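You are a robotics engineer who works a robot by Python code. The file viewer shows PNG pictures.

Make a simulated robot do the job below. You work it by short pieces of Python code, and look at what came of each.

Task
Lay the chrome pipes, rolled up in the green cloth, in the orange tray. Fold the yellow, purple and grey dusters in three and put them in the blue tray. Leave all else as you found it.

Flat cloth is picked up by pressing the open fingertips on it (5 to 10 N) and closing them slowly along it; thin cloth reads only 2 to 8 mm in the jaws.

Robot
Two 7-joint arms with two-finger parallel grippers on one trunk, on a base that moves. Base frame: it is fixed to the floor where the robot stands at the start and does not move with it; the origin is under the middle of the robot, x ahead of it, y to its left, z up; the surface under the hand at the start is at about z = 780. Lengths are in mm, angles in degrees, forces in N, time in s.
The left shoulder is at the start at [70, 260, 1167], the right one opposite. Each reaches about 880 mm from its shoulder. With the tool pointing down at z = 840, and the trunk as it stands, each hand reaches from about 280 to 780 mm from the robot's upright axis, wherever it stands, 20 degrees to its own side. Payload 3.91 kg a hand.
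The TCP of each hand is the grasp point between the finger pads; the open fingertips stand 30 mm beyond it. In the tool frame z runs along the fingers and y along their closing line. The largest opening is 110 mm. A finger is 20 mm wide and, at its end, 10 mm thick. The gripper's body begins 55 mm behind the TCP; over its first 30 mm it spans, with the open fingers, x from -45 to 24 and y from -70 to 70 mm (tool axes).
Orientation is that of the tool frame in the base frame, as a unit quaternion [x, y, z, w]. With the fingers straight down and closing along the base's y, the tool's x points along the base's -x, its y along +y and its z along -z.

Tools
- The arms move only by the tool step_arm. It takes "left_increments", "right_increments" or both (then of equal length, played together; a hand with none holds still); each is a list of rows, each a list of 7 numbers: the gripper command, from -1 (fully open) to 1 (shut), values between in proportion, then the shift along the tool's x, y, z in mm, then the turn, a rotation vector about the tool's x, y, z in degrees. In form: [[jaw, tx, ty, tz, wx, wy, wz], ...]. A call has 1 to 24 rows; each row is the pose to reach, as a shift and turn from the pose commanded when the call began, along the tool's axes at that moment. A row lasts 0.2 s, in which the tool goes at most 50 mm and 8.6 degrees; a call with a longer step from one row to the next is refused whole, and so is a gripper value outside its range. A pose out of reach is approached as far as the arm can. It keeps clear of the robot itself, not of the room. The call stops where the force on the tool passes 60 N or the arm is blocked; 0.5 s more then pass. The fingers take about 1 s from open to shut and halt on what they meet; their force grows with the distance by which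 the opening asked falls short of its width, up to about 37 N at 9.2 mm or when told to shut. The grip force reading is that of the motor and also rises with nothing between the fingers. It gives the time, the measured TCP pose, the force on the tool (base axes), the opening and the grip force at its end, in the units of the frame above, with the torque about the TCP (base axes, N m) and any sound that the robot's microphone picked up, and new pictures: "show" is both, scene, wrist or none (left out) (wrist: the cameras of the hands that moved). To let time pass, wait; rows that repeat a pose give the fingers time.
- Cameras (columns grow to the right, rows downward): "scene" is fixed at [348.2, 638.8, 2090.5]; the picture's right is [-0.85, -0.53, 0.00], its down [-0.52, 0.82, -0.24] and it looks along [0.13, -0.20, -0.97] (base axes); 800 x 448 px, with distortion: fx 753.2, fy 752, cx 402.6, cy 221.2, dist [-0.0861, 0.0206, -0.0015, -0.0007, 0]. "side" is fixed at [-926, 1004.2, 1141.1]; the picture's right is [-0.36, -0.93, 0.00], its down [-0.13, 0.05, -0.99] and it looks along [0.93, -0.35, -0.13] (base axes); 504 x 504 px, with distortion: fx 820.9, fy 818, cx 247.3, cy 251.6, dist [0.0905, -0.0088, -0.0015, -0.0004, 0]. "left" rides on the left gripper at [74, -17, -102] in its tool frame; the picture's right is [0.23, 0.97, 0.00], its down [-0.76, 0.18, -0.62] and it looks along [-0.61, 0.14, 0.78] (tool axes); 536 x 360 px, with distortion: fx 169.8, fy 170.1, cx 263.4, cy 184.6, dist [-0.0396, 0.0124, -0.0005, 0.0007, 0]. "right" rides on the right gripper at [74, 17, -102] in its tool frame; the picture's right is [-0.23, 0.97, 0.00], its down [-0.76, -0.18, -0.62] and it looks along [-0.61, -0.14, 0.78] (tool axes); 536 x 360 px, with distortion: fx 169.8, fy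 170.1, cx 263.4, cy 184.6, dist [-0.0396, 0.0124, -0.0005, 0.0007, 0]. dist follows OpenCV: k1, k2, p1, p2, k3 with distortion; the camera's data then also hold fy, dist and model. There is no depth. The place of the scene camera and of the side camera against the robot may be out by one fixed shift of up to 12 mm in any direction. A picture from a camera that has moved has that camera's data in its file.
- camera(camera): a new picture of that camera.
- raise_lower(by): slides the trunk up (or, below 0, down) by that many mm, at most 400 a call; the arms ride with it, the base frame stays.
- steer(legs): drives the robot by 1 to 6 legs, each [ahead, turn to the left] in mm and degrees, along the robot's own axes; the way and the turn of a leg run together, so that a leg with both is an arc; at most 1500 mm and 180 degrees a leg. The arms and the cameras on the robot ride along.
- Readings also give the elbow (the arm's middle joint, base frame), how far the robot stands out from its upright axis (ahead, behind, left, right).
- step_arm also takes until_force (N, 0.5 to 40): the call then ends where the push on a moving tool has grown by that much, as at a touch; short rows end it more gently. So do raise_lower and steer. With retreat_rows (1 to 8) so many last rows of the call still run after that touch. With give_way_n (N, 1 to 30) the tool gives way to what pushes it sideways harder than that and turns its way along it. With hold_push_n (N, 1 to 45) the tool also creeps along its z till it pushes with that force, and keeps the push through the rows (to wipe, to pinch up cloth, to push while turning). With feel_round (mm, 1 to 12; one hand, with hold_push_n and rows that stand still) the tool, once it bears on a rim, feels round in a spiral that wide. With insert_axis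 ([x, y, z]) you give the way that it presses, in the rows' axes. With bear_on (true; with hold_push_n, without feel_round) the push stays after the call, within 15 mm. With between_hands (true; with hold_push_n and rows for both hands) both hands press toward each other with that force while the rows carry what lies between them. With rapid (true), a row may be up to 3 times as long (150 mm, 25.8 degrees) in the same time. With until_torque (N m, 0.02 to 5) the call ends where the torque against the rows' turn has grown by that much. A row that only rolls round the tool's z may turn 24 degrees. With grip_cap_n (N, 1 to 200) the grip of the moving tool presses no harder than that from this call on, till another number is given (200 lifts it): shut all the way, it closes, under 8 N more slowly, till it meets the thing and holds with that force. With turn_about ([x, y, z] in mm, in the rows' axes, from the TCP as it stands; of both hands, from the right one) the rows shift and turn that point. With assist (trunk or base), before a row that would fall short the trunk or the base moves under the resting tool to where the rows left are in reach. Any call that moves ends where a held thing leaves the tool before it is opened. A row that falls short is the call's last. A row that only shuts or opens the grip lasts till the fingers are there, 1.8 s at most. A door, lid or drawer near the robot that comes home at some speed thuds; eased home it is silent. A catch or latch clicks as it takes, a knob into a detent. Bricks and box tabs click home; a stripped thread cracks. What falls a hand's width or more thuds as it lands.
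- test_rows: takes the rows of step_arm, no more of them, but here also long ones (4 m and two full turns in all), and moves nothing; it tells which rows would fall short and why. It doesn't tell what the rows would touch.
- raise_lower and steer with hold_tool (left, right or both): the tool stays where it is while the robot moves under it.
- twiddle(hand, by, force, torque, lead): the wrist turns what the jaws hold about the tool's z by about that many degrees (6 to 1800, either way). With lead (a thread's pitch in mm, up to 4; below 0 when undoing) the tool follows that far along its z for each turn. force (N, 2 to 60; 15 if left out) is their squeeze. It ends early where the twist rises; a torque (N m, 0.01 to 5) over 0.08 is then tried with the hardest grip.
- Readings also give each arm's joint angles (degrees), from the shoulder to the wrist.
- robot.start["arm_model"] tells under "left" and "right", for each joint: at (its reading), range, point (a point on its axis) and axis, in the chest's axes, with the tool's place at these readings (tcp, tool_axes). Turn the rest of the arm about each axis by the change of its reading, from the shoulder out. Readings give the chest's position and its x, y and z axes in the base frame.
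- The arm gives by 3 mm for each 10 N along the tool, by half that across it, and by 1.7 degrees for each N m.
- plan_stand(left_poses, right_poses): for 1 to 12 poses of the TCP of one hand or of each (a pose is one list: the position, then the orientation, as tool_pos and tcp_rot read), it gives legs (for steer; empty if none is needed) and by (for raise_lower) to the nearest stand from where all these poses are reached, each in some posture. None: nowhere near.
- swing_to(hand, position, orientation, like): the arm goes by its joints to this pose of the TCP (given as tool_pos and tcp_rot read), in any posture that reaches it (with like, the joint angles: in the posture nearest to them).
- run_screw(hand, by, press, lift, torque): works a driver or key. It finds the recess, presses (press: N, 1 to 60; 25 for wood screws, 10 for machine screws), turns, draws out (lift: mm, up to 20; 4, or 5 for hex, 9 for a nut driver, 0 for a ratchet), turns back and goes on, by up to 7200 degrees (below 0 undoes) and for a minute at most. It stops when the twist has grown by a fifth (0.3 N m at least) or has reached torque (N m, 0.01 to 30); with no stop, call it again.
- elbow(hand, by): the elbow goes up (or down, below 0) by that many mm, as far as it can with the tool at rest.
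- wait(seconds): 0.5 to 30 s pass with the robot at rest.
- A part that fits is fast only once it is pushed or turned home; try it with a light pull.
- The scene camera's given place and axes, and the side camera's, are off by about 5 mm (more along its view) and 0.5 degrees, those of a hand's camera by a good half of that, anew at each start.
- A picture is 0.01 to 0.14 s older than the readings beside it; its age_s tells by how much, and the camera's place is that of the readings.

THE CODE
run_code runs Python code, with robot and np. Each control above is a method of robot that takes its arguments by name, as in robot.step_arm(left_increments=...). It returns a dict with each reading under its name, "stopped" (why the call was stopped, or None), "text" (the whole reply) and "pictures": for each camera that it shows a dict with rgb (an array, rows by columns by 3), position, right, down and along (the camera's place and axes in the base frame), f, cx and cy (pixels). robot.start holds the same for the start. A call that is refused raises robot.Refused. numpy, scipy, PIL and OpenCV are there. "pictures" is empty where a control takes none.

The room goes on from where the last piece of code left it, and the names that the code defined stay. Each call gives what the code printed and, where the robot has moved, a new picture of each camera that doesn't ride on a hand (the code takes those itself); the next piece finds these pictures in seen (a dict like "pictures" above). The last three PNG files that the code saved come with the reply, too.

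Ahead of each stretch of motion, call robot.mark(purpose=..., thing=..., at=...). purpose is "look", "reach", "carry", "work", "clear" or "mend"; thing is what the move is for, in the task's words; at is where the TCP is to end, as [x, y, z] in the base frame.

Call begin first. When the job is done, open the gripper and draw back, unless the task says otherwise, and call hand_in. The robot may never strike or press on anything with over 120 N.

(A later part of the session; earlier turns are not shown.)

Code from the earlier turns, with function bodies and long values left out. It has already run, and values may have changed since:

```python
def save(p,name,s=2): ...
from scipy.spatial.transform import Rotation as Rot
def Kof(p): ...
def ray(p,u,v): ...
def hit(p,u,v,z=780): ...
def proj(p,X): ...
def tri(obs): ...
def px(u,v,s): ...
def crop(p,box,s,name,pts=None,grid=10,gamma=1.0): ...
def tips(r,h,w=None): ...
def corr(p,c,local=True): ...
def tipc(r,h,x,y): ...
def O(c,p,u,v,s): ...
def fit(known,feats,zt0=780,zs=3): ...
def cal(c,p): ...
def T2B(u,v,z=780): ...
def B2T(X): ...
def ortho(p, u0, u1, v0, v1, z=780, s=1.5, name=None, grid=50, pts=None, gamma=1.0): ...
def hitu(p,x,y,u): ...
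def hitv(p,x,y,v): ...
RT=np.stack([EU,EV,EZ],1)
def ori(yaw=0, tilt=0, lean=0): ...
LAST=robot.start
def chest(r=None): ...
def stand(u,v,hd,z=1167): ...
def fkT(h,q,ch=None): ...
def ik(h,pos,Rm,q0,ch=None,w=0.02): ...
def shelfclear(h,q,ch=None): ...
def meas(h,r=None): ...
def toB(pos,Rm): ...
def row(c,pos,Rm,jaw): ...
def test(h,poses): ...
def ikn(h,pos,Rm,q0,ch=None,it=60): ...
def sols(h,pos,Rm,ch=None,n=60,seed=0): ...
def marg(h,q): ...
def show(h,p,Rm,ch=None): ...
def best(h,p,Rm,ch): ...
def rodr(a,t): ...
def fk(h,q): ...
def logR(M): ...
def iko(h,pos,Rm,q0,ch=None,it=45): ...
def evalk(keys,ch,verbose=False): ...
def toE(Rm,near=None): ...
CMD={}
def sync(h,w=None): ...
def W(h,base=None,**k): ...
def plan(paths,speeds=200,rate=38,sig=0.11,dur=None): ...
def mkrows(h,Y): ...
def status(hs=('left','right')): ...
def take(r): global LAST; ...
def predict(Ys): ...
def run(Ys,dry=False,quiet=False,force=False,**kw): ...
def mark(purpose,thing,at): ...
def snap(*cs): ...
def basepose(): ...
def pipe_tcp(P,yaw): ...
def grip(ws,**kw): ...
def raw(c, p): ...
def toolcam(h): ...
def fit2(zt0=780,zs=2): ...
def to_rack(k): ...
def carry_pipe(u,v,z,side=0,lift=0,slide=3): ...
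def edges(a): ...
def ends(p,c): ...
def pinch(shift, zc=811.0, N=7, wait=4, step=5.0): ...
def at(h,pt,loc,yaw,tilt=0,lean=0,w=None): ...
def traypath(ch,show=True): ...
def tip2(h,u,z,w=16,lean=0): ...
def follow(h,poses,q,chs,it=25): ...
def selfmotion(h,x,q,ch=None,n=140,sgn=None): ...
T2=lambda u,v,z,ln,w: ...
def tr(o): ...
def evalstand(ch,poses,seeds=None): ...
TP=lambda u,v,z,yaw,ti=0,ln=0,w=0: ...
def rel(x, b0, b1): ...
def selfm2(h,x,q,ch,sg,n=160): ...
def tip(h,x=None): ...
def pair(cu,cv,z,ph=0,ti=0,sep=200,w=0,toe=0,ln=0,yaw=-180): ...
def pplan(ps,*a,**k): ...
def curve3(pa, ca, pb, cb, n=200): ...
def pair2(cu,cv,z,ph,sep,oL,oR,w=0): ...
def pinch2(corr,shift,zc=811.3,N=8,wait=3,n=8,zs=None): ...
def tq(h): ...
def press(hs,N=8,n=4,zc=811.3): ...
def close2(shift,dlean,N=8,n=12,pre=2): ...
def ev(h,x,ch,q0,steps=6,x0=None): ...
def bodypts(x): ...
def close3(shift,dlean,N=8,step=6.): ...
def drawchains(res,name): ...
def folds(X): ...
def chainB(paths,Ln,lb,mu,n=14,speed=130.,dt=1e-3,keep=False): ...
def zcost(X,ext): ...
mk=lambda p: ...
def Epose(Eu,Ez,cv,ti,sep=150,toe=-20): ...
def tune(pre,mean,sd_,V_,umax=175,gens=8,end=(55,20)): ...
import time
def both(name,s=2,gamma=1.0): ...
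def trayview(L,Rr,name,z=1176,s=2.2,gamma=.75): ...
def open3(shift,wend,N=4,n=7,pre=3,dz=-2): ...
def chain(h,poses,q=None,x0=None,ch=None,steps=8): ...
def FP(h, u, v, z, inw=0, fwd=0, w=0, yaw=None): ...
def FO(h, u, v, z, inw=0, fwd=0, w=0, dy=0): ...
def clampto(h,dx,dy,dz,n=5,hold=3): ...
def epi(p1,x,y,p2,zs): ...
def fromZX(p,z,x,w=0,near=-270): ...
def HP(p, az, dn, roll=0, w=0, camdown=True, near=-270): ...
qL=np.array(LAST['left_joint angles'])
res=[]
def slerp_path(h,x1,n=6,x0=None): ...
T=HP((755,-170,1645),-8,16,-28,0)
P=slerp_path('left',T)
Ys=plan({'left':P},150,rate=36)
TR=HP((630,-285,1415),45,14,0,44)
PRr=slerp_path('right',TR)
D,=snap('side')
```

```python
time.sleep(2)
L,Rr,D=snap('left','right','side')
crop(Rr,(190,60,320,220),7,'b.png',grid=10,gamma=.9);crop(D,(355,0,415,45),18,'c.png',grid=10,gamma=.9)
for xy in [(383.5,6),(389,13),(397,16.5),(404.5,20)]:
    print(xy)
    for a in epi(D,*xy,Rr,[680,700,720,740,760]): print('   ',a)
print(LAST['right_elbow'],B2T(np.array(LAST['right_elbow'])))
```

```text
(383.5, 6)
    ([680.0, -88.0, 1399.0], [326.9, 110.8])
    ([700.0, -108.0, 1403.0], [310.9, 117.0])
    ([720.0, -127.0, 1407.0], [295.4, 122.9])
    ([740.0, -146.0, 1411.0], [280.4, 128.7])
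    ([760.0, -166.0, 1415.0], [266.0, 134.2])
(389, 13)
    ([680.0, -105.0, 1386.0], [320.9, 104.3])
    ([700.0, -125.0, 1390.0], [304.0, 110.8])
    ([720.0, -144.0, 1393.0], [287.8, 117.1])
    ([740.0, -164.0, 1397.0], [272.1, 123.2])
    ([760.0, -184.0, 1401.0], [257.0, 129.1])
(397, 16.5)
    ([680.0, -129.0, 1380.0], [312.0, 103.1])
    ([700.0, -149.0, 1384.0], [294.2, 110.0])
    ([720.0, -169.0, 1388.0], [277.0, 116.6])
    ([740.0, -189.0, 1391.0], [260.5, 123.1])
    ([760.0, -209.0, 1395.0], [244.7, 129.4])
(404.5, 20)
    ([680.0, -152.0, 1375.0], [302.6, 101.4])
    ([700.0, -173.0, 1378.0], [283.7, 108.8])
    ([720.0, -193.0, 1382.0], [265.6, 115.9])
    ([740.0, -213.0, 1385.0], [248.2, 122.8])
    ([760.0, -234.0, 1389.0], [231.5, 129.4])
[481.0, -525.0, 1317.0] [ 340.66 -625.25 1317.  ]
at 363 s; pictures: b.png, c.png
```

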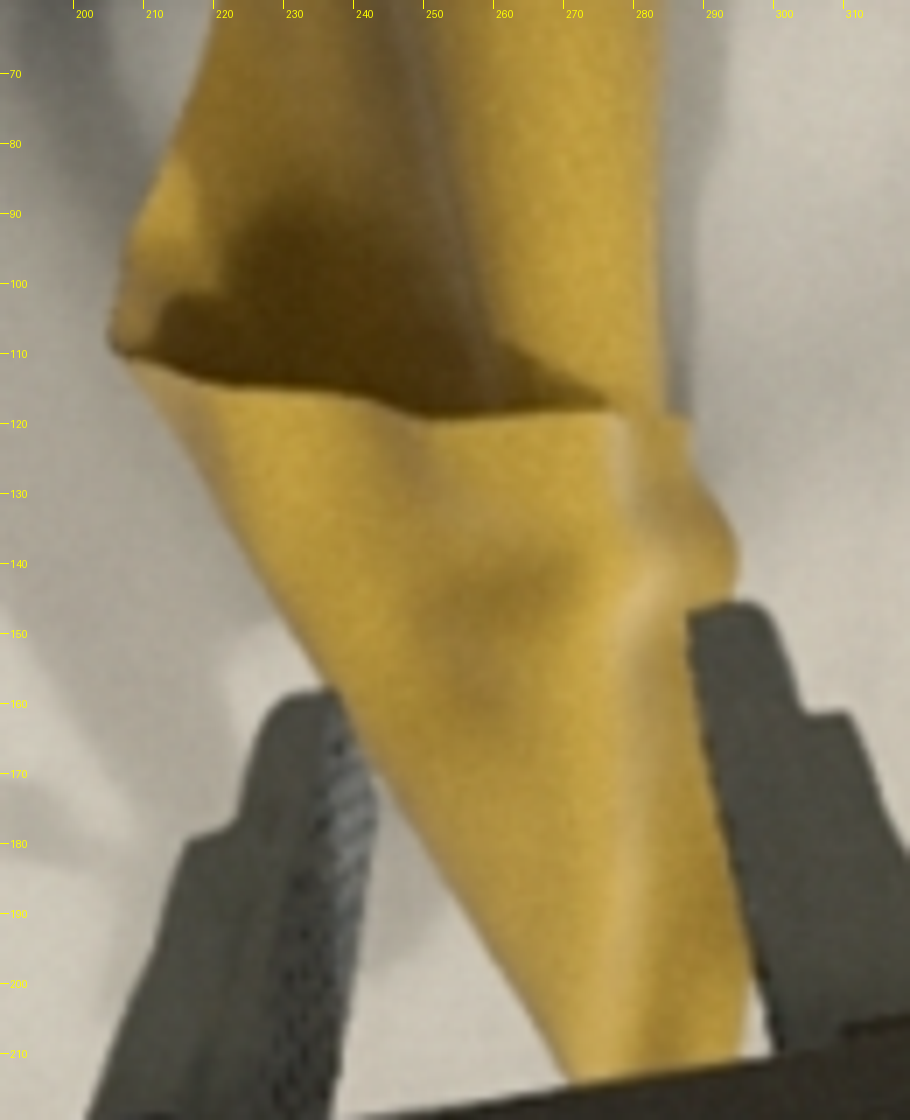

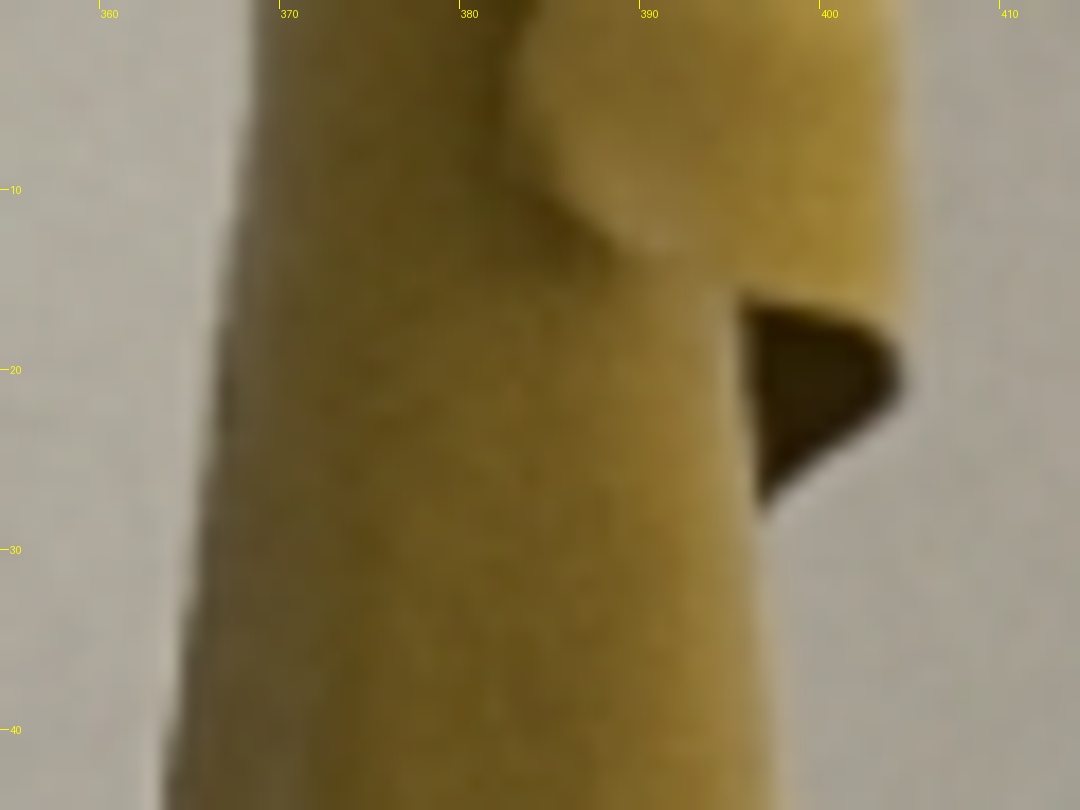

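```python
qL=np.array(LAST['left_joint angles']);qR=np.array(LAST['right_joint angles']);ch=chest()
for p in [(755,-170,1645),(750,-60,1660),(640,-100,1560),(640,0,1560),(640,80,1540),(560,0,1520)]:
    a=[];b=[]
    for az in (0,15,30,45):
        x=HP(p,az,16,-25);m,me,q,pp=ev('left',x,ch,qL,steps=4);a.append((az,me))
    for az in (0,-15,-30,-45,-60):
        c=np.array(p)+np.array([-40,0,-245]);x=HP(c,az,10,0,near=-330);m,me,q,pp=ev('right',x,ch,qR,steps=5)
        x2=HP(c,az,10,0,camdown=False,near=-180);q2,e=iko('right',x2[:3],ori(*x2[3:6]),[100,10,-90,90,-40,-20,-20],ch)
        b.append((az,me,marg('right',q2) if e<1 else -99))
    print(p,'L',a,'R',b)
```

```text
(755, -170, 1645) L [(0, 12), (15, -2), (30, -35), (45, -84)] R [(0, -46, 10), (-15, -61, -2), (-30, -61, -10), (-45, -53, -17), (-60, -36, -25)]
(750, -60, 1660) L [(0, 10), (15, 8), (30, 0), (45, -30)] R [(0, -43, -1), (-15, -50, -11), (-30, -46, -20), (-45, -31, -31), (-60, -93, -82)]
(640, -100, 1560) L [(0, 5), (15, 3), (30, -6), (45, -18)] R [(0, -4, -25), (-15, -110, -25), (-30, -116, -27), (-45, -122, -31), (-60, -58, -39)]
(640, 0, 1560) L [(0, 2), (15, 1), (30, 1), (45, -4)] R [(0, -87, -26), (-15, -79, -30), (-30, -68, -37), (-45, -50, -46), (-60, -73, -69)]
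(640, 80, 1540) L [(0, -5), (15, 0), (30, 1), (45, 2)] R [(0, -70, -31), (-15, -64, -39), (-30, -54, -50), (-45, -73, -73), (-60, -99, -99)]
(560, 0, 1520) L [(0, -8), (15, -3), (30, -3), (45, -5)] R [(0, -19, -40), (-15, -30, -41), (-30, -38, -45), (-45, -141, -51), (-60, -164, -99)]
at 363 s; pictures: none, as the robot has not moved
```

```python
def bestq(h,x,ch=None,seeds=None):
    b=(-999,None)
    for s in seeds or ([100,10,-110,80,-40,0,j7] for j7 in (-120,-40,40,120)):
        q,e=iko(h,x[:3],ori(*x[3:6]),s,ch or chest(),it=40);m=marg(h,q) if e<1 else -99
        if m>b[0]: b=(m,q.round().astype(int).tolist())
    return b
for c in [(720,-160,1400),(700,-230,1400),(620,-200,1300)]:
  for dn in (20,35,50):
    print(c,dn,[(az,bestq('right',HP(c,az,dn,0,camdown=False,near=-180))) for az in (0,-30,-60)])
```

```text
(720, -160, 1400) 20 [(0, (18, [135, -5, -119, 116, -65, -39, 22])), (-30, (-5, [139, -28, -125, 95, -81, -10, 44])), (-60, (-23, [118, -46, -134, 35, -105, 1, 20]))]
(720, -160, 1400) 35 [(0, (23, [135, 0, -114, 109, -60, -19, 7])), (-30, (2, [140, -21, -121, 90, -73, 2, 32])), (-60, (-19, [125, -42, -134, 38, -99, 19, 16]))]
(720, -160, 1400) 50 [(0, (23, [136, 0, -113, 97, -58, 3, -3])), (-30, (6, [139, -17, -121, 82, -69, 16, 21])), (-60, (-15, [132, -38, -142, 44, -87, 43, 18]))]
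(700, -230, 1400) 20 [(0, (18, [136, 5, -122, 126, -63, -44, 20])), (-30, (2, [142, -21, -129, 110, -77, -14, 51])), (-60, (-13, [134, -36, -138, 75, -91, 14, 43]))]
(700, -230, 1400) 35 [(0, (25, [136, 11, -116, 118, -59, -22, 4])), (-30, (11, [143, -12, -125, 105, -70, -3, 36])), (-60, (-7, [138, -30, -135, 75, -83, 23, 39]))]
(700, -230, 1400) 50 [(0, (26, [137, 11, -115, 107, -58, 0, -5])), (-30, (16, [142, -7, -123, 96, -66, 12, 23])), (-60, (0, [139, -23, -134, 72, -77, 33, 34]))]
(620, -200, 1300) 20 [(0, (-10, [134, -33, -139, 141, -88, -51, 89])), (-30, (-12, [135, -35, -127, 122, -88, -12, 80])), (-60, (-19, [129, -42, -132, 91, -94, 15, 67]))]
(620, -200, 1300) 35 [(0, (8, [135, -7, -124, 136, -65, -37, 40])), (-30, (0, [138, -23, -122, 121, -76, -8, 64])), (-60, (-10, [134, -33, -127, 95, -84, 19, 65]))]
(620, -200, 1300) 50 [(0, (17, [134, 4, -117, 127, -59, -16, 19])), (-30, (11, [138, -12, -120, 116, -67, 1, 49])), (-60, (0, [136, -23, -124, 97, -74, 23, 62]))]
at 363 s; pictures: none, as the robot has not moved
```

```python
TL=HP((755,-175,1650),2,22,-14,0,near=-360)
PLl=slerp_path('left',TL,4);chain('left',PLl[1::2]);print(ori(*TL[3:6]).round(2))
TR=HP((655,-140,1420),-15,38,0,30,camdown=False,near=-200);print(TR)
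PRr=[TP(620,-270,1405,-290,40,0,40),TP(610,-240,1400,-255,5,-10,36),TP(625,-185,1410,-220,-28,-5,32),TR]
chain('right',PRr)
Ys=plan({'left':PLl,'right':PRr},150,rate=40);run(Ys,dry=True)
```

```text
left [ 755. -172. 1648.] [-356.   69.  -20.] m 14 14 q [155, -9, -122, 79, -67, 1, -156] elb [ 396.   64. 1755.] shelf (436, 'body')
   left [ 755. -175. 1650.] [-353.   67.  -13.] m 7 7 q [157, -16, -128, 71, -67, 11, -162] elb [ 379.   29. 1748.] shelf (438, 'upper')
[[-0.35 -0.12  0.93]
 [-0.25  0.97  0.03]
 [-0.9  -0.22 -0.37]]
[ 632.17 -133.88 1438.47 -195.    -52.      0.     30.  ]
   right [ 620. -270. 1405.] [-290.   40.    0.] m 19 38 q [124, 39, -103, 105, -46, 34, 94] elb [ 348. -590. 1596.] shelf (258, 'body')
   right [ 610. -240. 1400.] [-255.    5.  -10.] m 27 27 q [140, 14, -117, 99, -57, 39, 62] elb [ 371. -442. 1702.] shelf (280, 'body')
   right [ 625. -185. 1410.] [-220.  -28.   -5.] m 17 17 q [148, -6, -117, 100, -64, 27, 40] elb [ 360. -301. 1735.] shelf (277, 'body')
   right [ 655. -140. 1420.] [-195.  -52.    0.] m 11 11 q [148, -12, -113, 110, -67, -1, 31] elb [ 360. -264. 1730.] shelf (262, 'body')
 predict left 23 rows; shelf (423, 'body') (423, 'body') margin 7 end q [ 157.  -16. -128.   71.  -67.   10. -163.]
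 predict right 23 rows; shelf (232, 'body') (232, 'body') margin 11 end q [ 148.  -12. -113.  110.  -67.   -1.   32.]
  right hand would fall short: row 13, 14, 15, 16, 17, 18 (row 13: the arm would meet the other arm; short by 10.0 mm and 7.0 degrees; another posture of the arm reaches the last pose; with assist the robot looks for a place from which the rows are in reach)
at 363 s; pictures: scene, side
```

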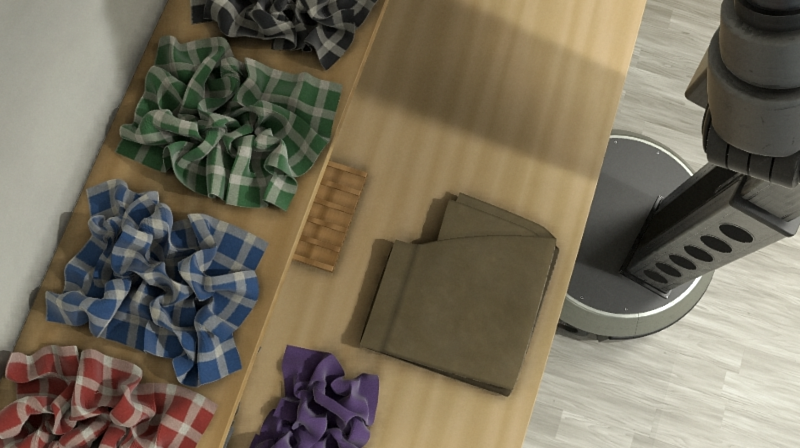

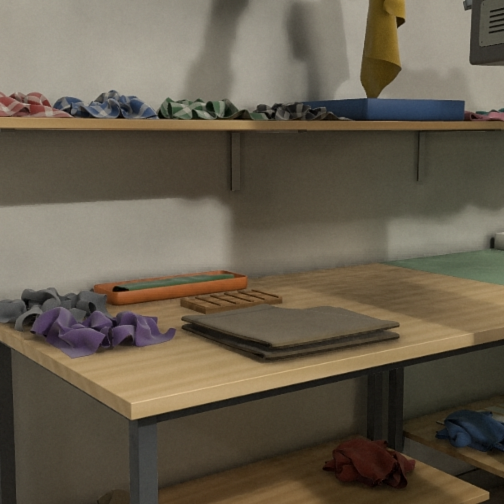

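```python
for az in (15,30,45):
  for up in (35,45,55):
    for roll in (90,-90):
        x=HP((728,-165,1405),az,-up,roll,26,near=-300)
        P_=slerp_path('right',x,6);q=qR.copy();x0=CMD['right'];mm=99
        for y in P_:
            m,me,q,pp=ev('right',y,ch,q,steps=1,x0=x0);x0=y;mm=min(mm,me)
        print(az,up,roll,'x',ori(*x[3:6])[:,0].round(2),x[3:6].round(),mm,me,q.round().astype(int).tolist(),pp[3].round(),shelfclear('right',q))
```

```text
15 35 90 x [-0.26  0.97 -0.  ] [-255.  180.   55.] 18 32 [39, 9, -60, 108, 39, -11, 104] [ 377. -410. 1143.] (66, 'body')
15 35 -90 x [ 0.26 -0.97  0.  ] [-435. -180.  -55.] 9 33 [40, 10, -61, 108, 40, -12, -75] [ 381. -414. 1147.] (67, 'body')
15 45 90 x [-0.26  0.97 -0.  ] [-255.  180.   45.] 18 30 [38, 7, -60, 100, 41, 5, 107] [ 377. -394. 1139.] (53, 'body')
15 45 -90 x [ 0.26 -0.97 -0.  ] [-435.  180.  -45.] 8 30 [39, 7, -61, 99, 42, 4, -72] [ 379. -396. 1141.] (54, 'body')
15 55 90 x [-0.26  0.97 -0.  ] [-255.  180.   35.] 19 26 [38, 3, -58, 90, 43, 20, 111] [ 381. -368. 1137.] (40, 'j5')
15 55 -90 x [ 0.26 -0.97  0.  ] [-435. -180.  -35.] 8 26 [38, 3, -59, 90, 44, 20, -69] [ 384. -370. 1139.] (40, 'j5')
30 35 90 x [-0.5   0.87 -0.  ] [-240.  180.   55.] 19 37 [41, 16, -55, 107, 23, -5, 123] [ 372. -452. 1155.] (64, 'body')
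30 35 -90 x [ 0.5  -0.87  0.  ] [-420. -180.  -55.] 11 38 [44, 18, -61, 106, 28, -5, -55] [ 381. -466. 1171.] (66, 'body')
30 45 90 x [-0.5   0.87 -0.  ] [-240.  180.   45.] 20 35 [40, 12, -57, 99, 30, 10, 123] [ 376. -430. 1149.] (52, 'body')
30 45 -90 x [ 0.5  -0.87 -0.  ] [-420.  180.  -45.] 10 36 [42, 13, -61, 98, 34, 9, -55] [ 384. -439. 1160.] (53, 'body')
30 55 90 x [-0.5   0.87 -0.  ] [-240.  180.   35.] 21 30 [39, 7, -56, 89, 34, 25, 124] [ 382. -396. 1143.] (28, 'j5')
30 55 -90 x [ 0.5  -0.87  0.  ] [-420. -180.  -35.] 10 31 [41, 8, -59, 89, 38, 24, -53] [ 388. -403. 1151.] (28, 'j5')
45 35 90 x [-0.71  0.71 -0.  ] [-225.  180.   55.] 21 38 [39, 15, -42, 102, 0, 8, 134] [ 367. -453. 1151.] (62, 'body')
45 35 -90 x [ 0.71 -0.71 -0.  ] [-405.  180.  -55.] 13 43 [48, 22, -61, 101, 19, 7, -38] [ 386. -497. 1196.] (64, 'body')
45 45 90 x [-0.71  0.71  0.  ] [-225. -180.   45.] 22 35 [38, 12, -45, 95, 10, 21, 133] [ 371. -432. 1146.] (38, 'j5')
45 45 -90 x [ 0.71 -0.71  0.  ] [-405. -180.  -45.] 12 40 [46, 17, -61, 94, 28, 19, -39] [ 391. -465. 1180.] (38, 'j5')
45 55 90 x [-0.71  0.71 -0.  ] [-225.  180.   35.] 23 30 [38, 7, -46, 87, 17, 34, 133] [ 379. -399. 1142.] (9, 'j5')
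45 55 -90 x [ 0.71 -0.71  0.  ] [-405. -180.  -35.] 12 34 [44, 11, -59, 85, 33, 31, -38] [ 396. -423. 1165.] (8, 'j5')
at 363 s; pictures: none, as the robot has not moved
```

```python
G=HP((728,-165,1405),28,-45,-90,28,near=-400)
zG=ori(*G[3:6])[:,2]
pre=HP(np.array((728,-165,1405))-45*zG,28,-45,-90,28,near=-400)
P_=slerp_path('right',pre,12);print(np.round(P_))
def rows_direct(h,poses):
    return np.array(poses)
n=16
s=(1-np.cos(np.linspace(0,np.pi,n+1)[1:]))/2*.5+np.linspace(0,1,n+1)[1:]*.5
def slerp_rows(h,x1,s,x0=None):
    x0=CMD[h] if x0 is None else x0;R0_,R1=ori(*x0[3:6]),ori(*x1[3:6]);w=logR(R0_.T@R1);t0,t1=tip(h,x0),tip(h,x1);out=[];near=x0[3]
    for a in s:
        R=R0_@Rot.from_rotvec(w*a).as_matrix();e=toE(R,near);near=e[0]
        out.append(np.r_[t0+(t1-t0)*a-30*R[:,2],e,x0[6]+(x1[6]-x0[6])*a])
    print('angle',np.degrees(np.linalg.norm(w)).round(),'max step',(np.degrees(np.linalg.norm(w))*np.diff(np.r_[0,s]).max()).round(1))
    return np.array(out)
Y=slerp_rows('right',pre,s);run({'right':Y},dry=True)
```

```text
[[ 613. -295. 1417. -318.   79.   -8.   43.]
 [ 618. -285. 1412. -322.   82.  -16.   41.]
 [ 622. -275. 1406. -327.   87.  -23.   40.]
 [ 627. -264. 1400. -332.   92.  -31.   39.]
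 [ 632. -254. 1394. -339.   98.  -37.   37.]
 [ 638. -245. 1388. -347.  107.  -43.   36.]
 [ 644. -235. 1382. -358.  117.  -48.   35.]
 [ 651. -225. 1375. -370.  129.  -51.   33.]
 [ 658. -216. 1369. -384.  142.  -53.   32.]
 [ 665. -207. 1363. -398.  156.  -52.   31.]
 [ 673. -198. 1357. -411.  169.  -49.   29.]
 [ 681. -190. 1352. -422. -180.  -45.   28.]]
angle 109.0 max step 8.7
 predict right 16 rows; shelf (34, 'body') (34, 'body') margin 8 end q [ 35.  15. -59. 103.  33.  12. -60.]
  every row is in reach
at 363 s; pictures: scene, side
```

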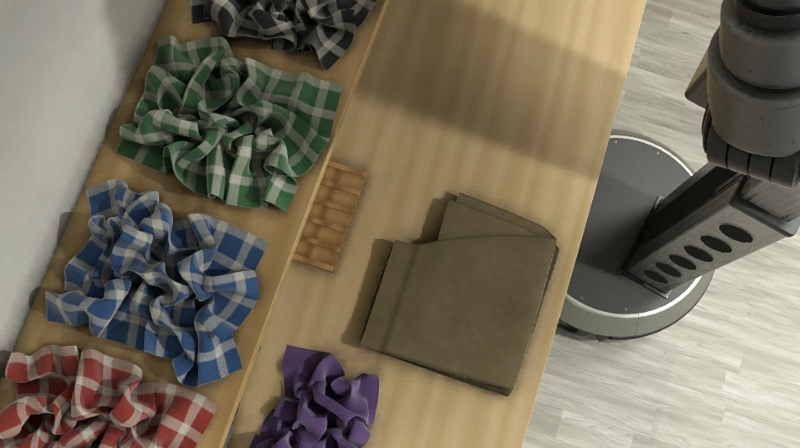

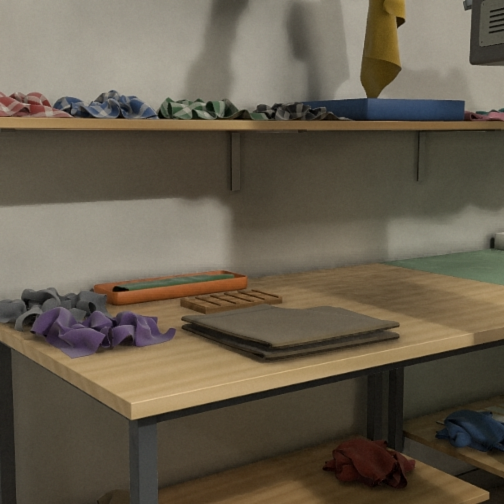

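```python
def ease(n,k=.5):
    t=np.linspace(0,1,n+1)[1:];return (1-np.cos(np.pi*t))/2*k+t*(1-k)
Y=slerp_rows('right',pre,ease(16,.4))
mark('mend','yellow duster',Y[-1])
run({'right':Y})
time.sleep(1)
Rr,D=snap('right','side')
crop(Rr,(130,0,400,230),5,'b.png',grid=10,gamma=.8);crop(D,(350,0,470,110),8,'c.png',grid=10,gamma=.8)
```

```text
angle 109.0 max step 8.3
right at [ 682.66 -189.09 1351.7 ] [-422.41 -179.8   -44.8 ] w 29.6 gf 0.0 F [ 2.78  3.74 -0.8 ] q [19, -3, -22, 103, -10, 15, -77] shelf (33, 'body')
at 367 s; pictures: scene, side, b.png, c.png
```

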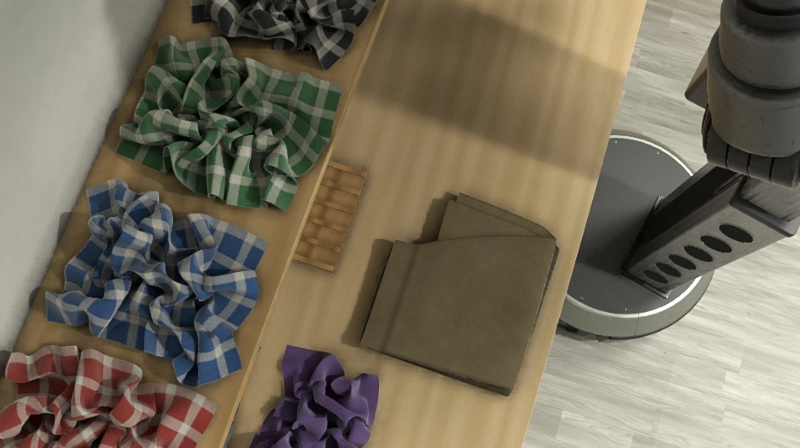

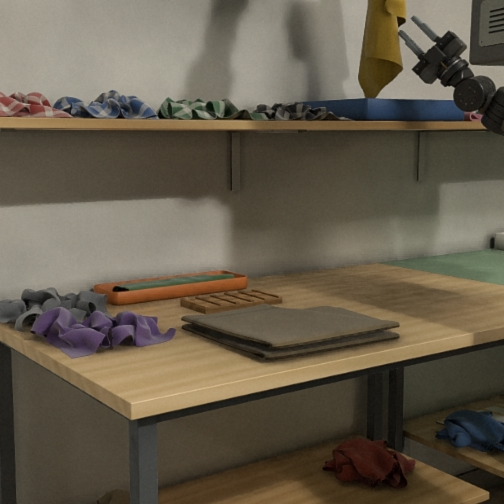

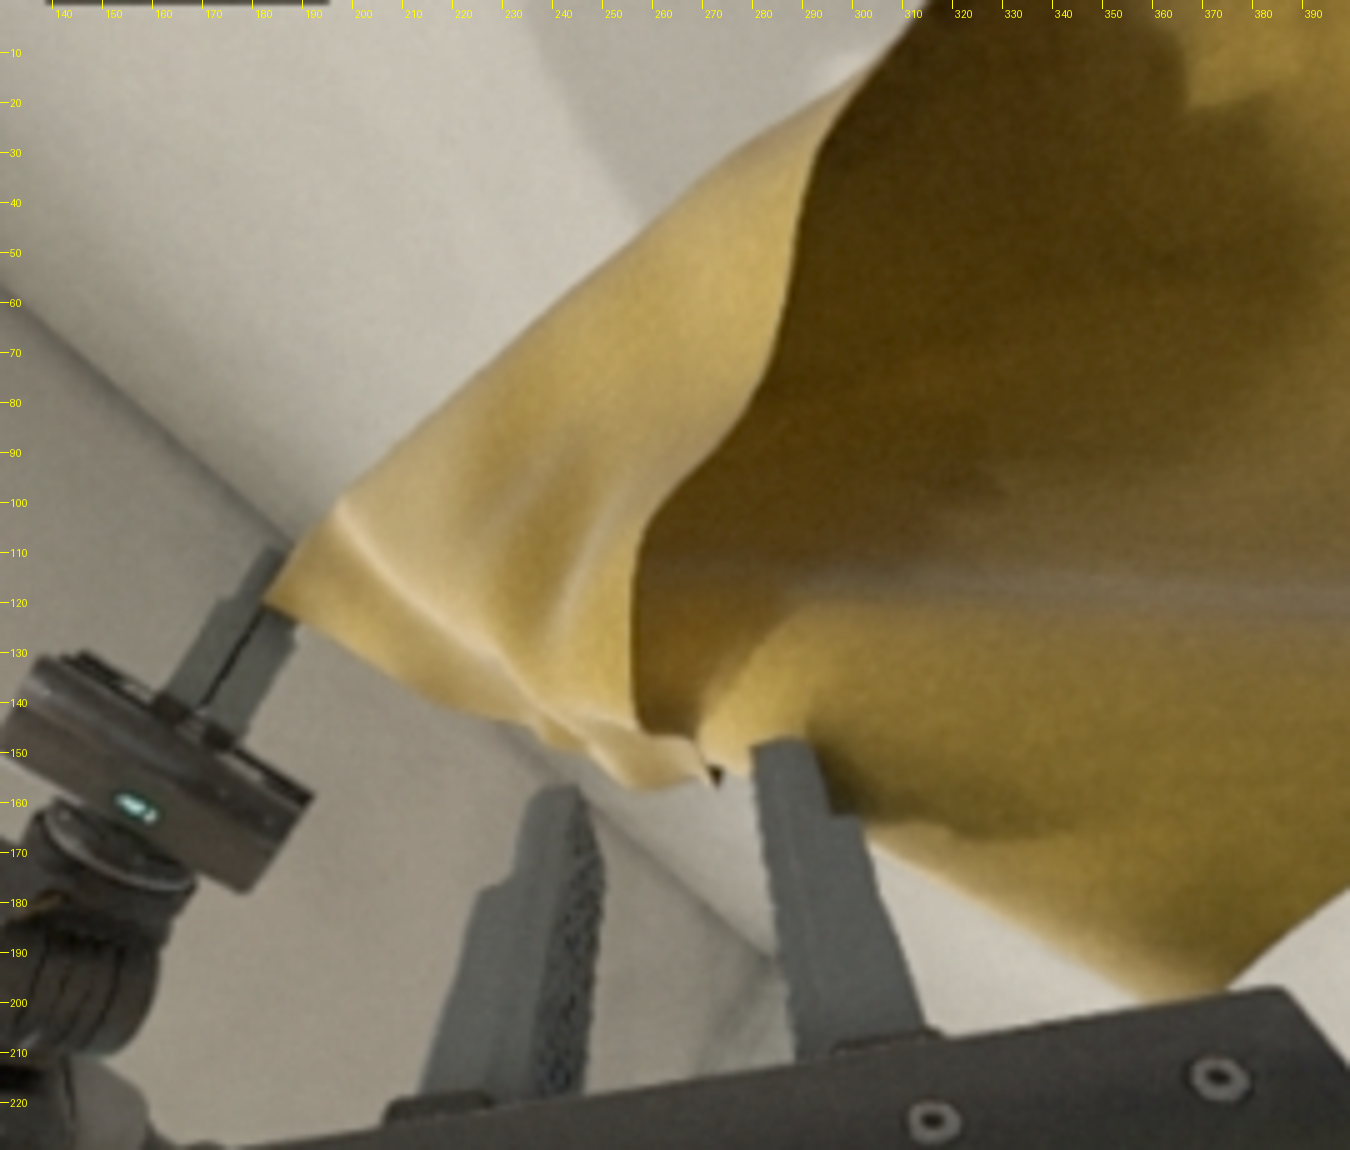

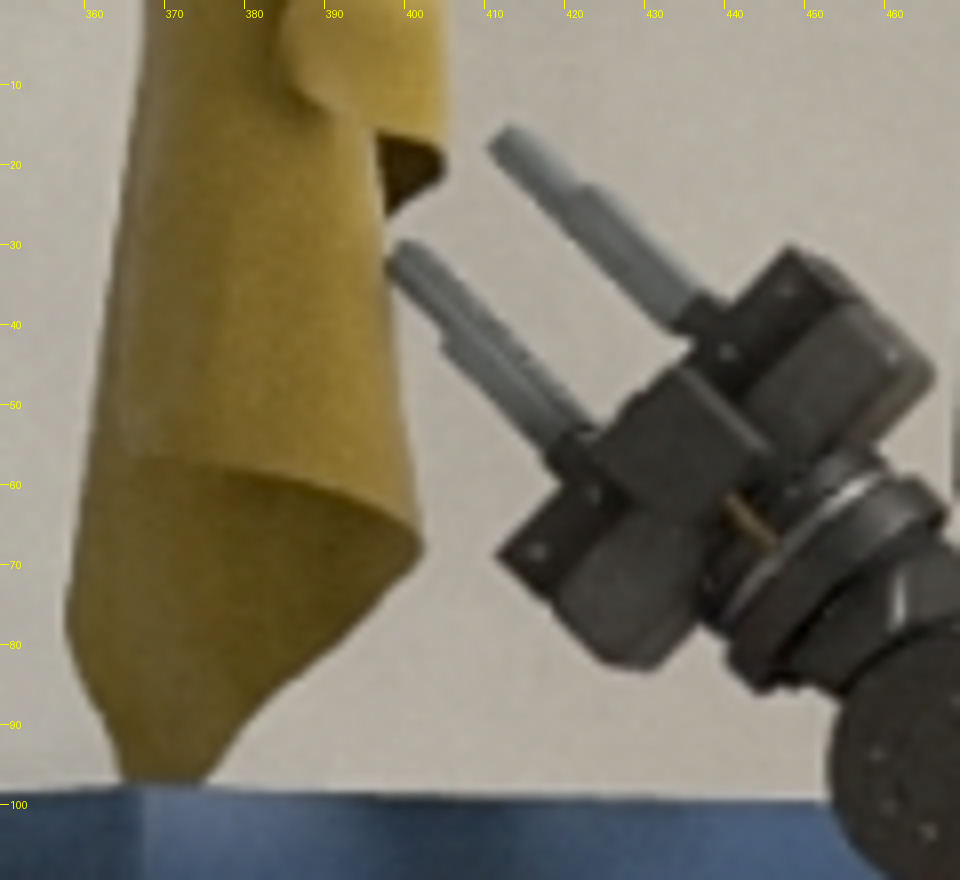

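```python
def epi2(p1,x,y,p2,ds):
    o,d=ray(p1,x,y);return [(B2T(o+d*s).round().tolist(),proj(p2,o+d*s)[0].round(1).tolist()) for s in ds]
for xy in [(272.5,157),(268,147),(257,143),(258,105),(283,72),(257,157)]:
    print(xy)
    for a in epi2(Rr,*xy,D,[160,175,190,205,220]): print('   ',a)
```

```text
(272.5, 157)
    ([709.0, -174.0, 1372.0], [402.1, 23.6])
    ([713.0, -164.0, 1381.0], [397.5, 18.9])
    ([717.0, -153.0, 1391.0], [392.9, 14.1])
    ([721.0, -143.0, 1401.0], [388.3, 9.3])
    ([725.0, -132.0, 1411.0], [383.6, 4.5])
(268, 147)
    ([714.0, -181.0, 1376.0], [402.7, 21.9])
    ([719.0, -172.0, 1387.0], [398.2, 17.0])
    ([723.0, -162.0, 1397.0], [393.6, 12.1])
    ([728.0, -152.0, 1407.0], [389.1, 7.2])
    ([733.0, -142.0, 1418.0], [384.5, 2.2])
(257, 143)
    ([712.0, -189.0, 1384.0], [405.9, 18.5])
    ([716.0, -180.0, 1395.0], [401.7, 13.3])
    ([721.0, -171.0, 1406.0], [397.5, 8.1])
    ([725.0, -161.0, 1417.0], [393.2, 2.9])
    ([730.0, -152.0, 1428.0], [389.0, -2.4])
(258, 105)
    ([737.0, -208.0, 1385.0], [403.9, 19.7])
    ([744.0, -201.0, 1397.0], [399.6, 14.7])
    ([751.0, -194.0, 1408.0], [395.3, 9.7])
    ([758.0, -187.0, 1419.0], [391.0, 4.7])
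    ([764.0, -179.0, 1430.0], [386.7, -0.3])
(283, 72)
    ([763.0, -216.0, 1370.0], [397.6, 28.3])
    ([773.0, -209.0, 1380.0], [392.8, 24.2])
    ([782.0, -202.0, 1389.0], [388.0, 20.1])
    ([791.0, -196.0, 1399.0], [383.1, 16.0])
    ([801.0, -189.0, 1409.0], [378.4, 11.9])
(257, 157)
    ([701.0, -182.0, 1382.0], [407.1, 18.8])
    ([705.0, -172.0, 1392.0], [402.9, 13.6])
    ([708.0, -162.0, 1403.0], [398.8, 8.3])
    ([712.0, -153.0, 1414.0], [394.6, 3.0])
    ([715.0, -143.0, 1425.0], [390.4, -2.3])
at 367 s; pictures: none, as the robot has not moved
```

```python
def SC(p,w): 
    x=CMD['right'].copy();x[:3]=np.array(p,float)-30*ori(*x[3:6])[:,2];x[6]=w;return x
PR=[SC((716,-184,1392),28),SC((725,-176,1410),26),SC((729,-156,1417),20)]
mark('mend','yellow duster',PR[-1])
run(plan({'right':PR},45,sig=.08))
time.sleep(.6)
Rr,D=snap('right','side')
crop(Rr,(170,60,370,230),6,'b.png',grid=10,gamma=.8);crop(D,(350,0,470,110),8,'c.png',grid=10,gamma=.8)
```

```text
right at [ 711.42 -165.72 1395.2 ] [-422.11 -179.99  -44.98] w 20.8 gf 0.0 F [ 2.3   3.86 -1.2 ] q [26, -7, -23, 100, -9, 10, -77] shelf (65, 'body')
at 371 s; pictures: scene, side, b.png, c.png
```

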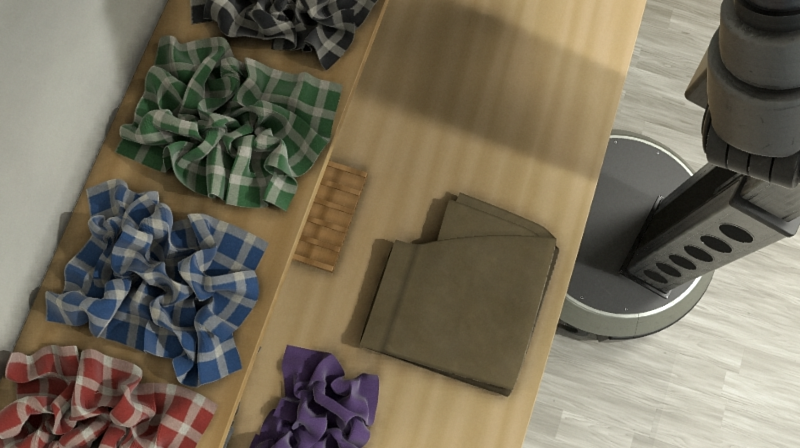

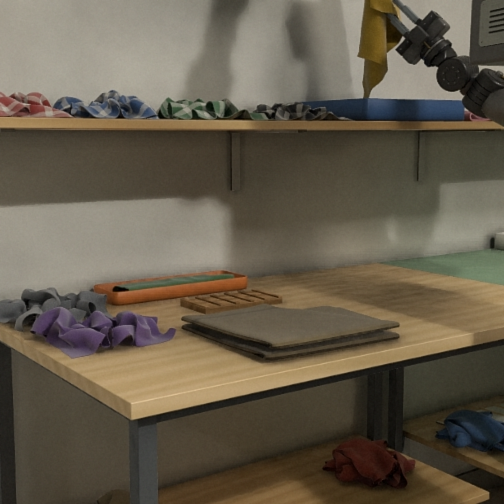

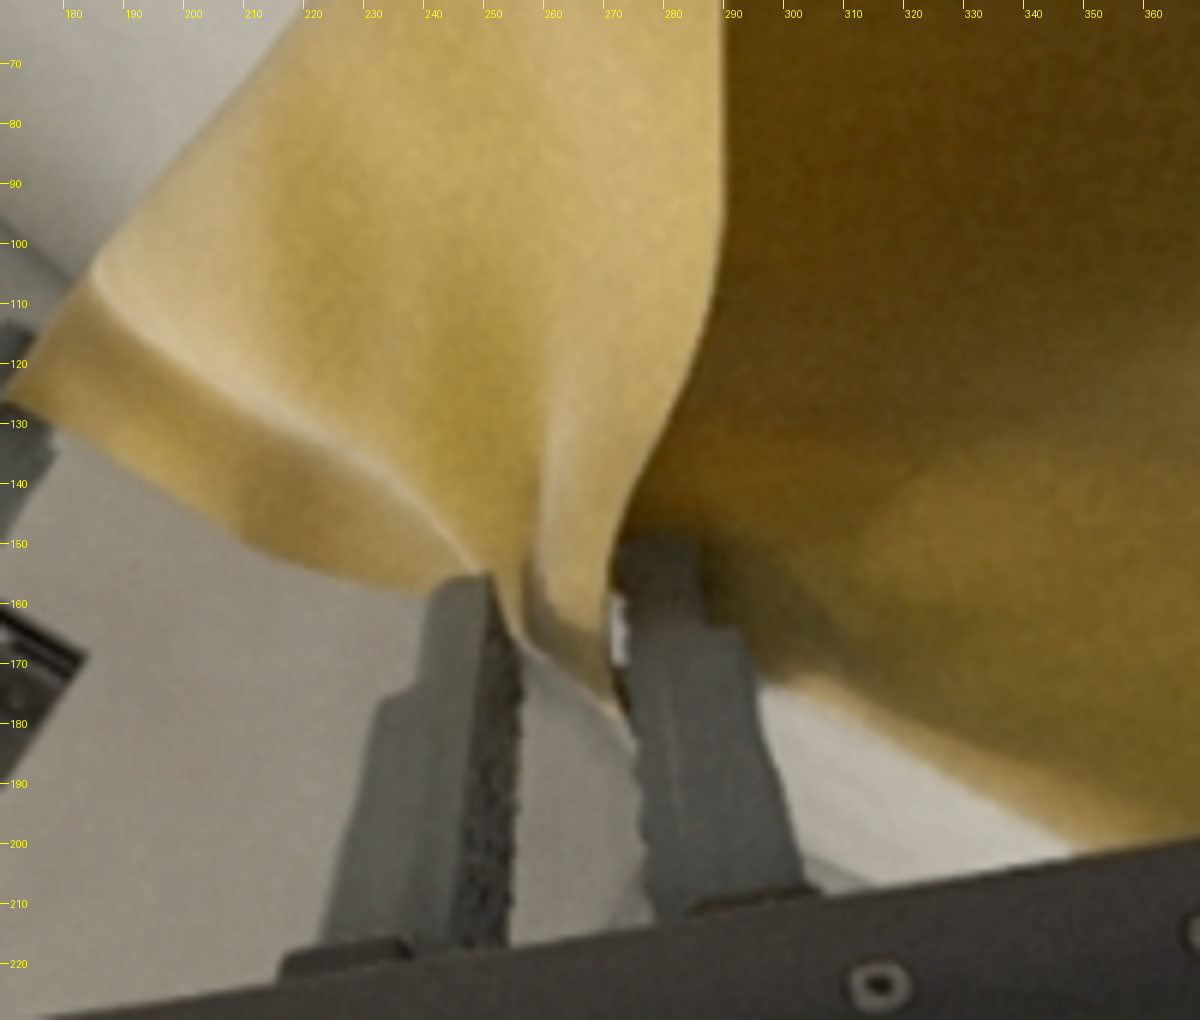

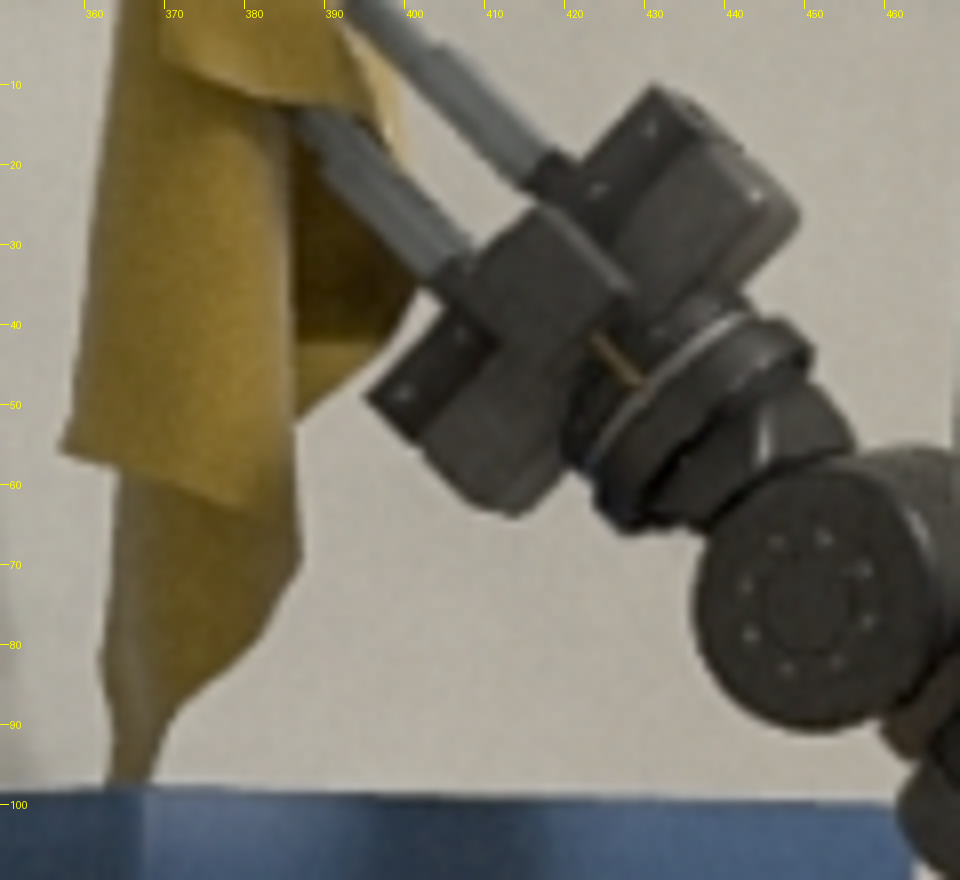

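```python
time.sleep(1.5)
Rr,D,L=snap('right','side','left')
crop(Rr,(200,110,330,210),9,'b.png',grid=10,gamma=.8);crop(D,(355,0,420,40),16,'c.png',grid=10,gamma=.8)
for xy in [(370.5,4.5),(377,9),(384,12),(396,13)]:
    print(xy)
    for a in epi(D,*xy,Rr,[700,715,730,745,760,775]): print('   ',a,round(np.linalg.norm(np.array(a[0])-tip('left'))))
p,Rm=meas('right')
for y in (-15,15): print(p+Rm@np.array([0,y,30]),proj(D,RT@(p+Rm@np.array([-10,y,30]))))
```

```text
(370.5, 4.5)
    ([700.0, -69.0, 1403.0], [296.4, 220.3]) 268
    ([715.0, -84.0, 1406.0], [295.9, 204.9]) 257
    ([730.0, -98.0, 1409.0], [295.3, 188.4]) 248
    ([745.0, -112.0, 1412.0], [294.6, 170.7]) 240
    ([760.0, -126.0, 1415.0], [293.9, 151.6]) 234
    ([775.0, -140.0, 1418.0], [293.0, 131.2]) 230
(377, 9)
    ([700.0, -89.0, 1395.0], [295.5, 219.1]) 268
    ([715.0, -103.0, 1398.0], [294.8, 201.9]) 259
    ([730.0, -117.0, 1401.0], [294.1, 183.4]) 251
    ([745.0, -132.0, 1404.0], [293.3, 163.2]) 244
    ([760.0, -146.0, 1407.0], [292.4, 141.4]) 239
    ([775.0, -160.0, 1410.0], [291.4, 117.6]) 236
(384, 12)
    ([700.0, -110.0, 1391.0], [291.2, 215.8]) 267
    ([715.0, -124.0, 1393.0], [290.2, 196.4]) 259
    ([730.0, -139.0, 1396.0], [289.1, 175.2]) 252
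    ([745.0, -153.0, 1399.0], [287.9, 151.9]) 247
    ([760.0, -168.0, 1402.0], [286.5, 126.4]) 243
    ([775.0, -182.0, 1405.0], [284.9, 98.3]) 241
(396, 13)
    ([700.0, -146.0, 1391.0], [273.3, 203.9]) 261
    ([715.0, -161.0, 1394.0], [270.8, 179.8]) 254
    ([730.0, -176.0, 1397.0], [268.1, 152.8]) 249
    ([745.0, -191.0, 1400.0], [265.0, 122.6]) 246
    ([760.0, -206.0, 1403.0], [261.6, 88.8]) 245
    ([775.0, -221.0, 1405.0], [257.7, 50.9]) 246
[ 720.78 -160.76 1427.02] [[393.26  -2.9 ]]
[ 739.54 -150.83 1405.82] [[383.63   7.91]]
at 374 s; pictures: b.png, c.png
```

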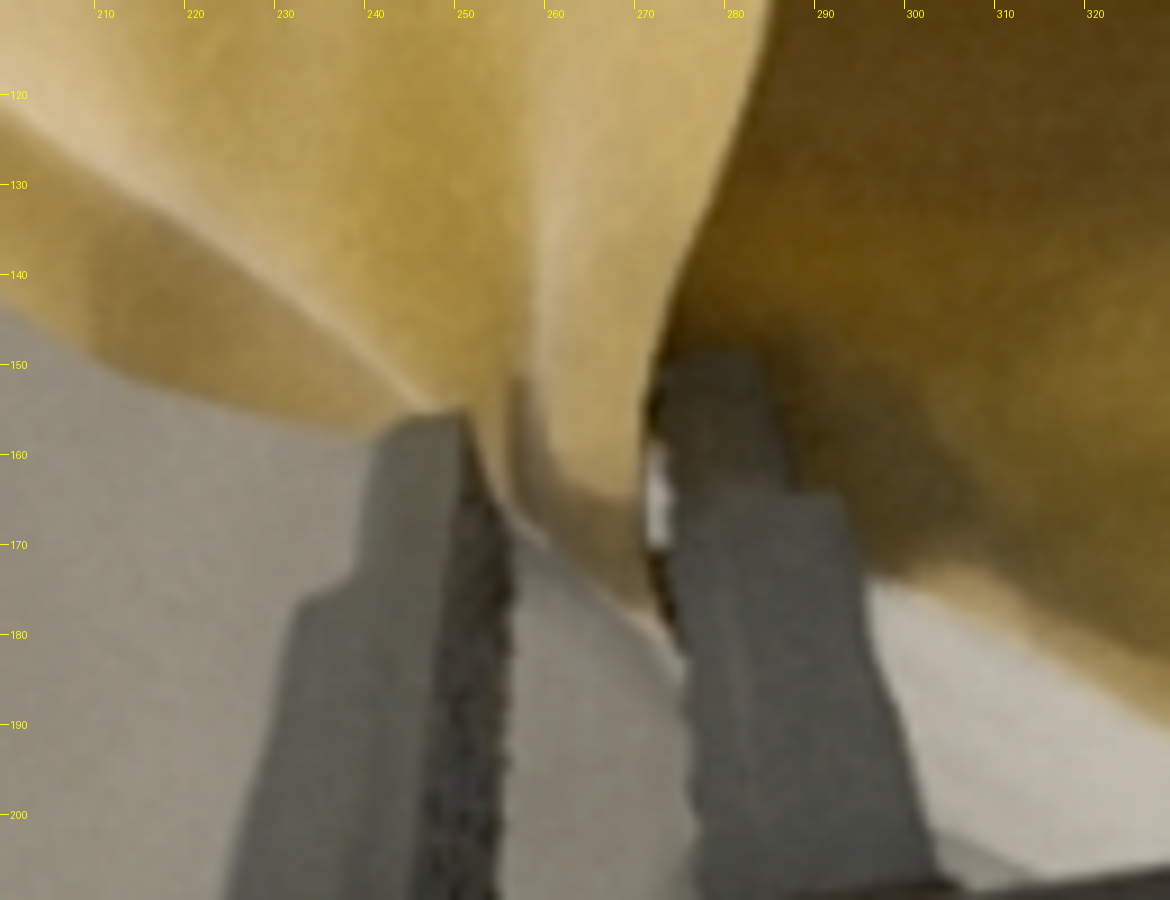

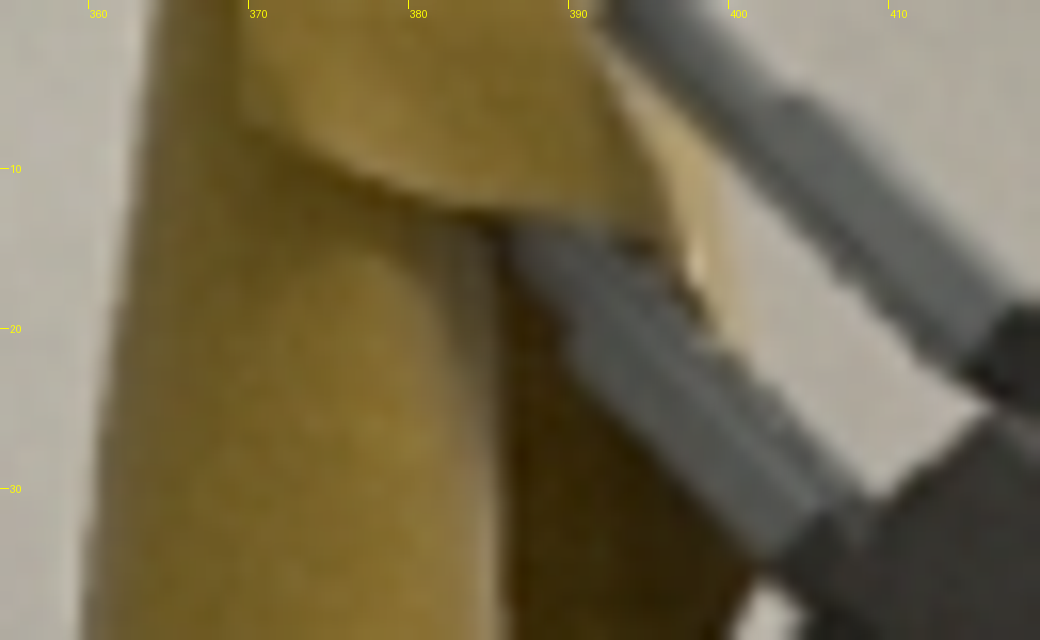

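```python
PR=[SC((712,-151,1425),26)]
mark('mend','yellow duster',PR[-1])
run(plan({'right':PR},30,sig=.08))
time.sleep(2)
Rr,D=snap('right','side')
crop(Rr,(200,110,330,210),9,'b.png',grid=10,gamma=.8);crop(D,(355,0,420,40),16,'c.png',grid=10,gamma=.8)
```

```text
right at [ 694.63 -159.91 1403.4 ] [-422.08  179.93  -45.12] w 23.9 gf 0.0 F [ 2.44  3.62 -0.9 ] q [24, -8, -23, 104, -10, 7, -78] shelf (75, 'body')
at 376 s; pictures: scene, side, b.png, c.png
```

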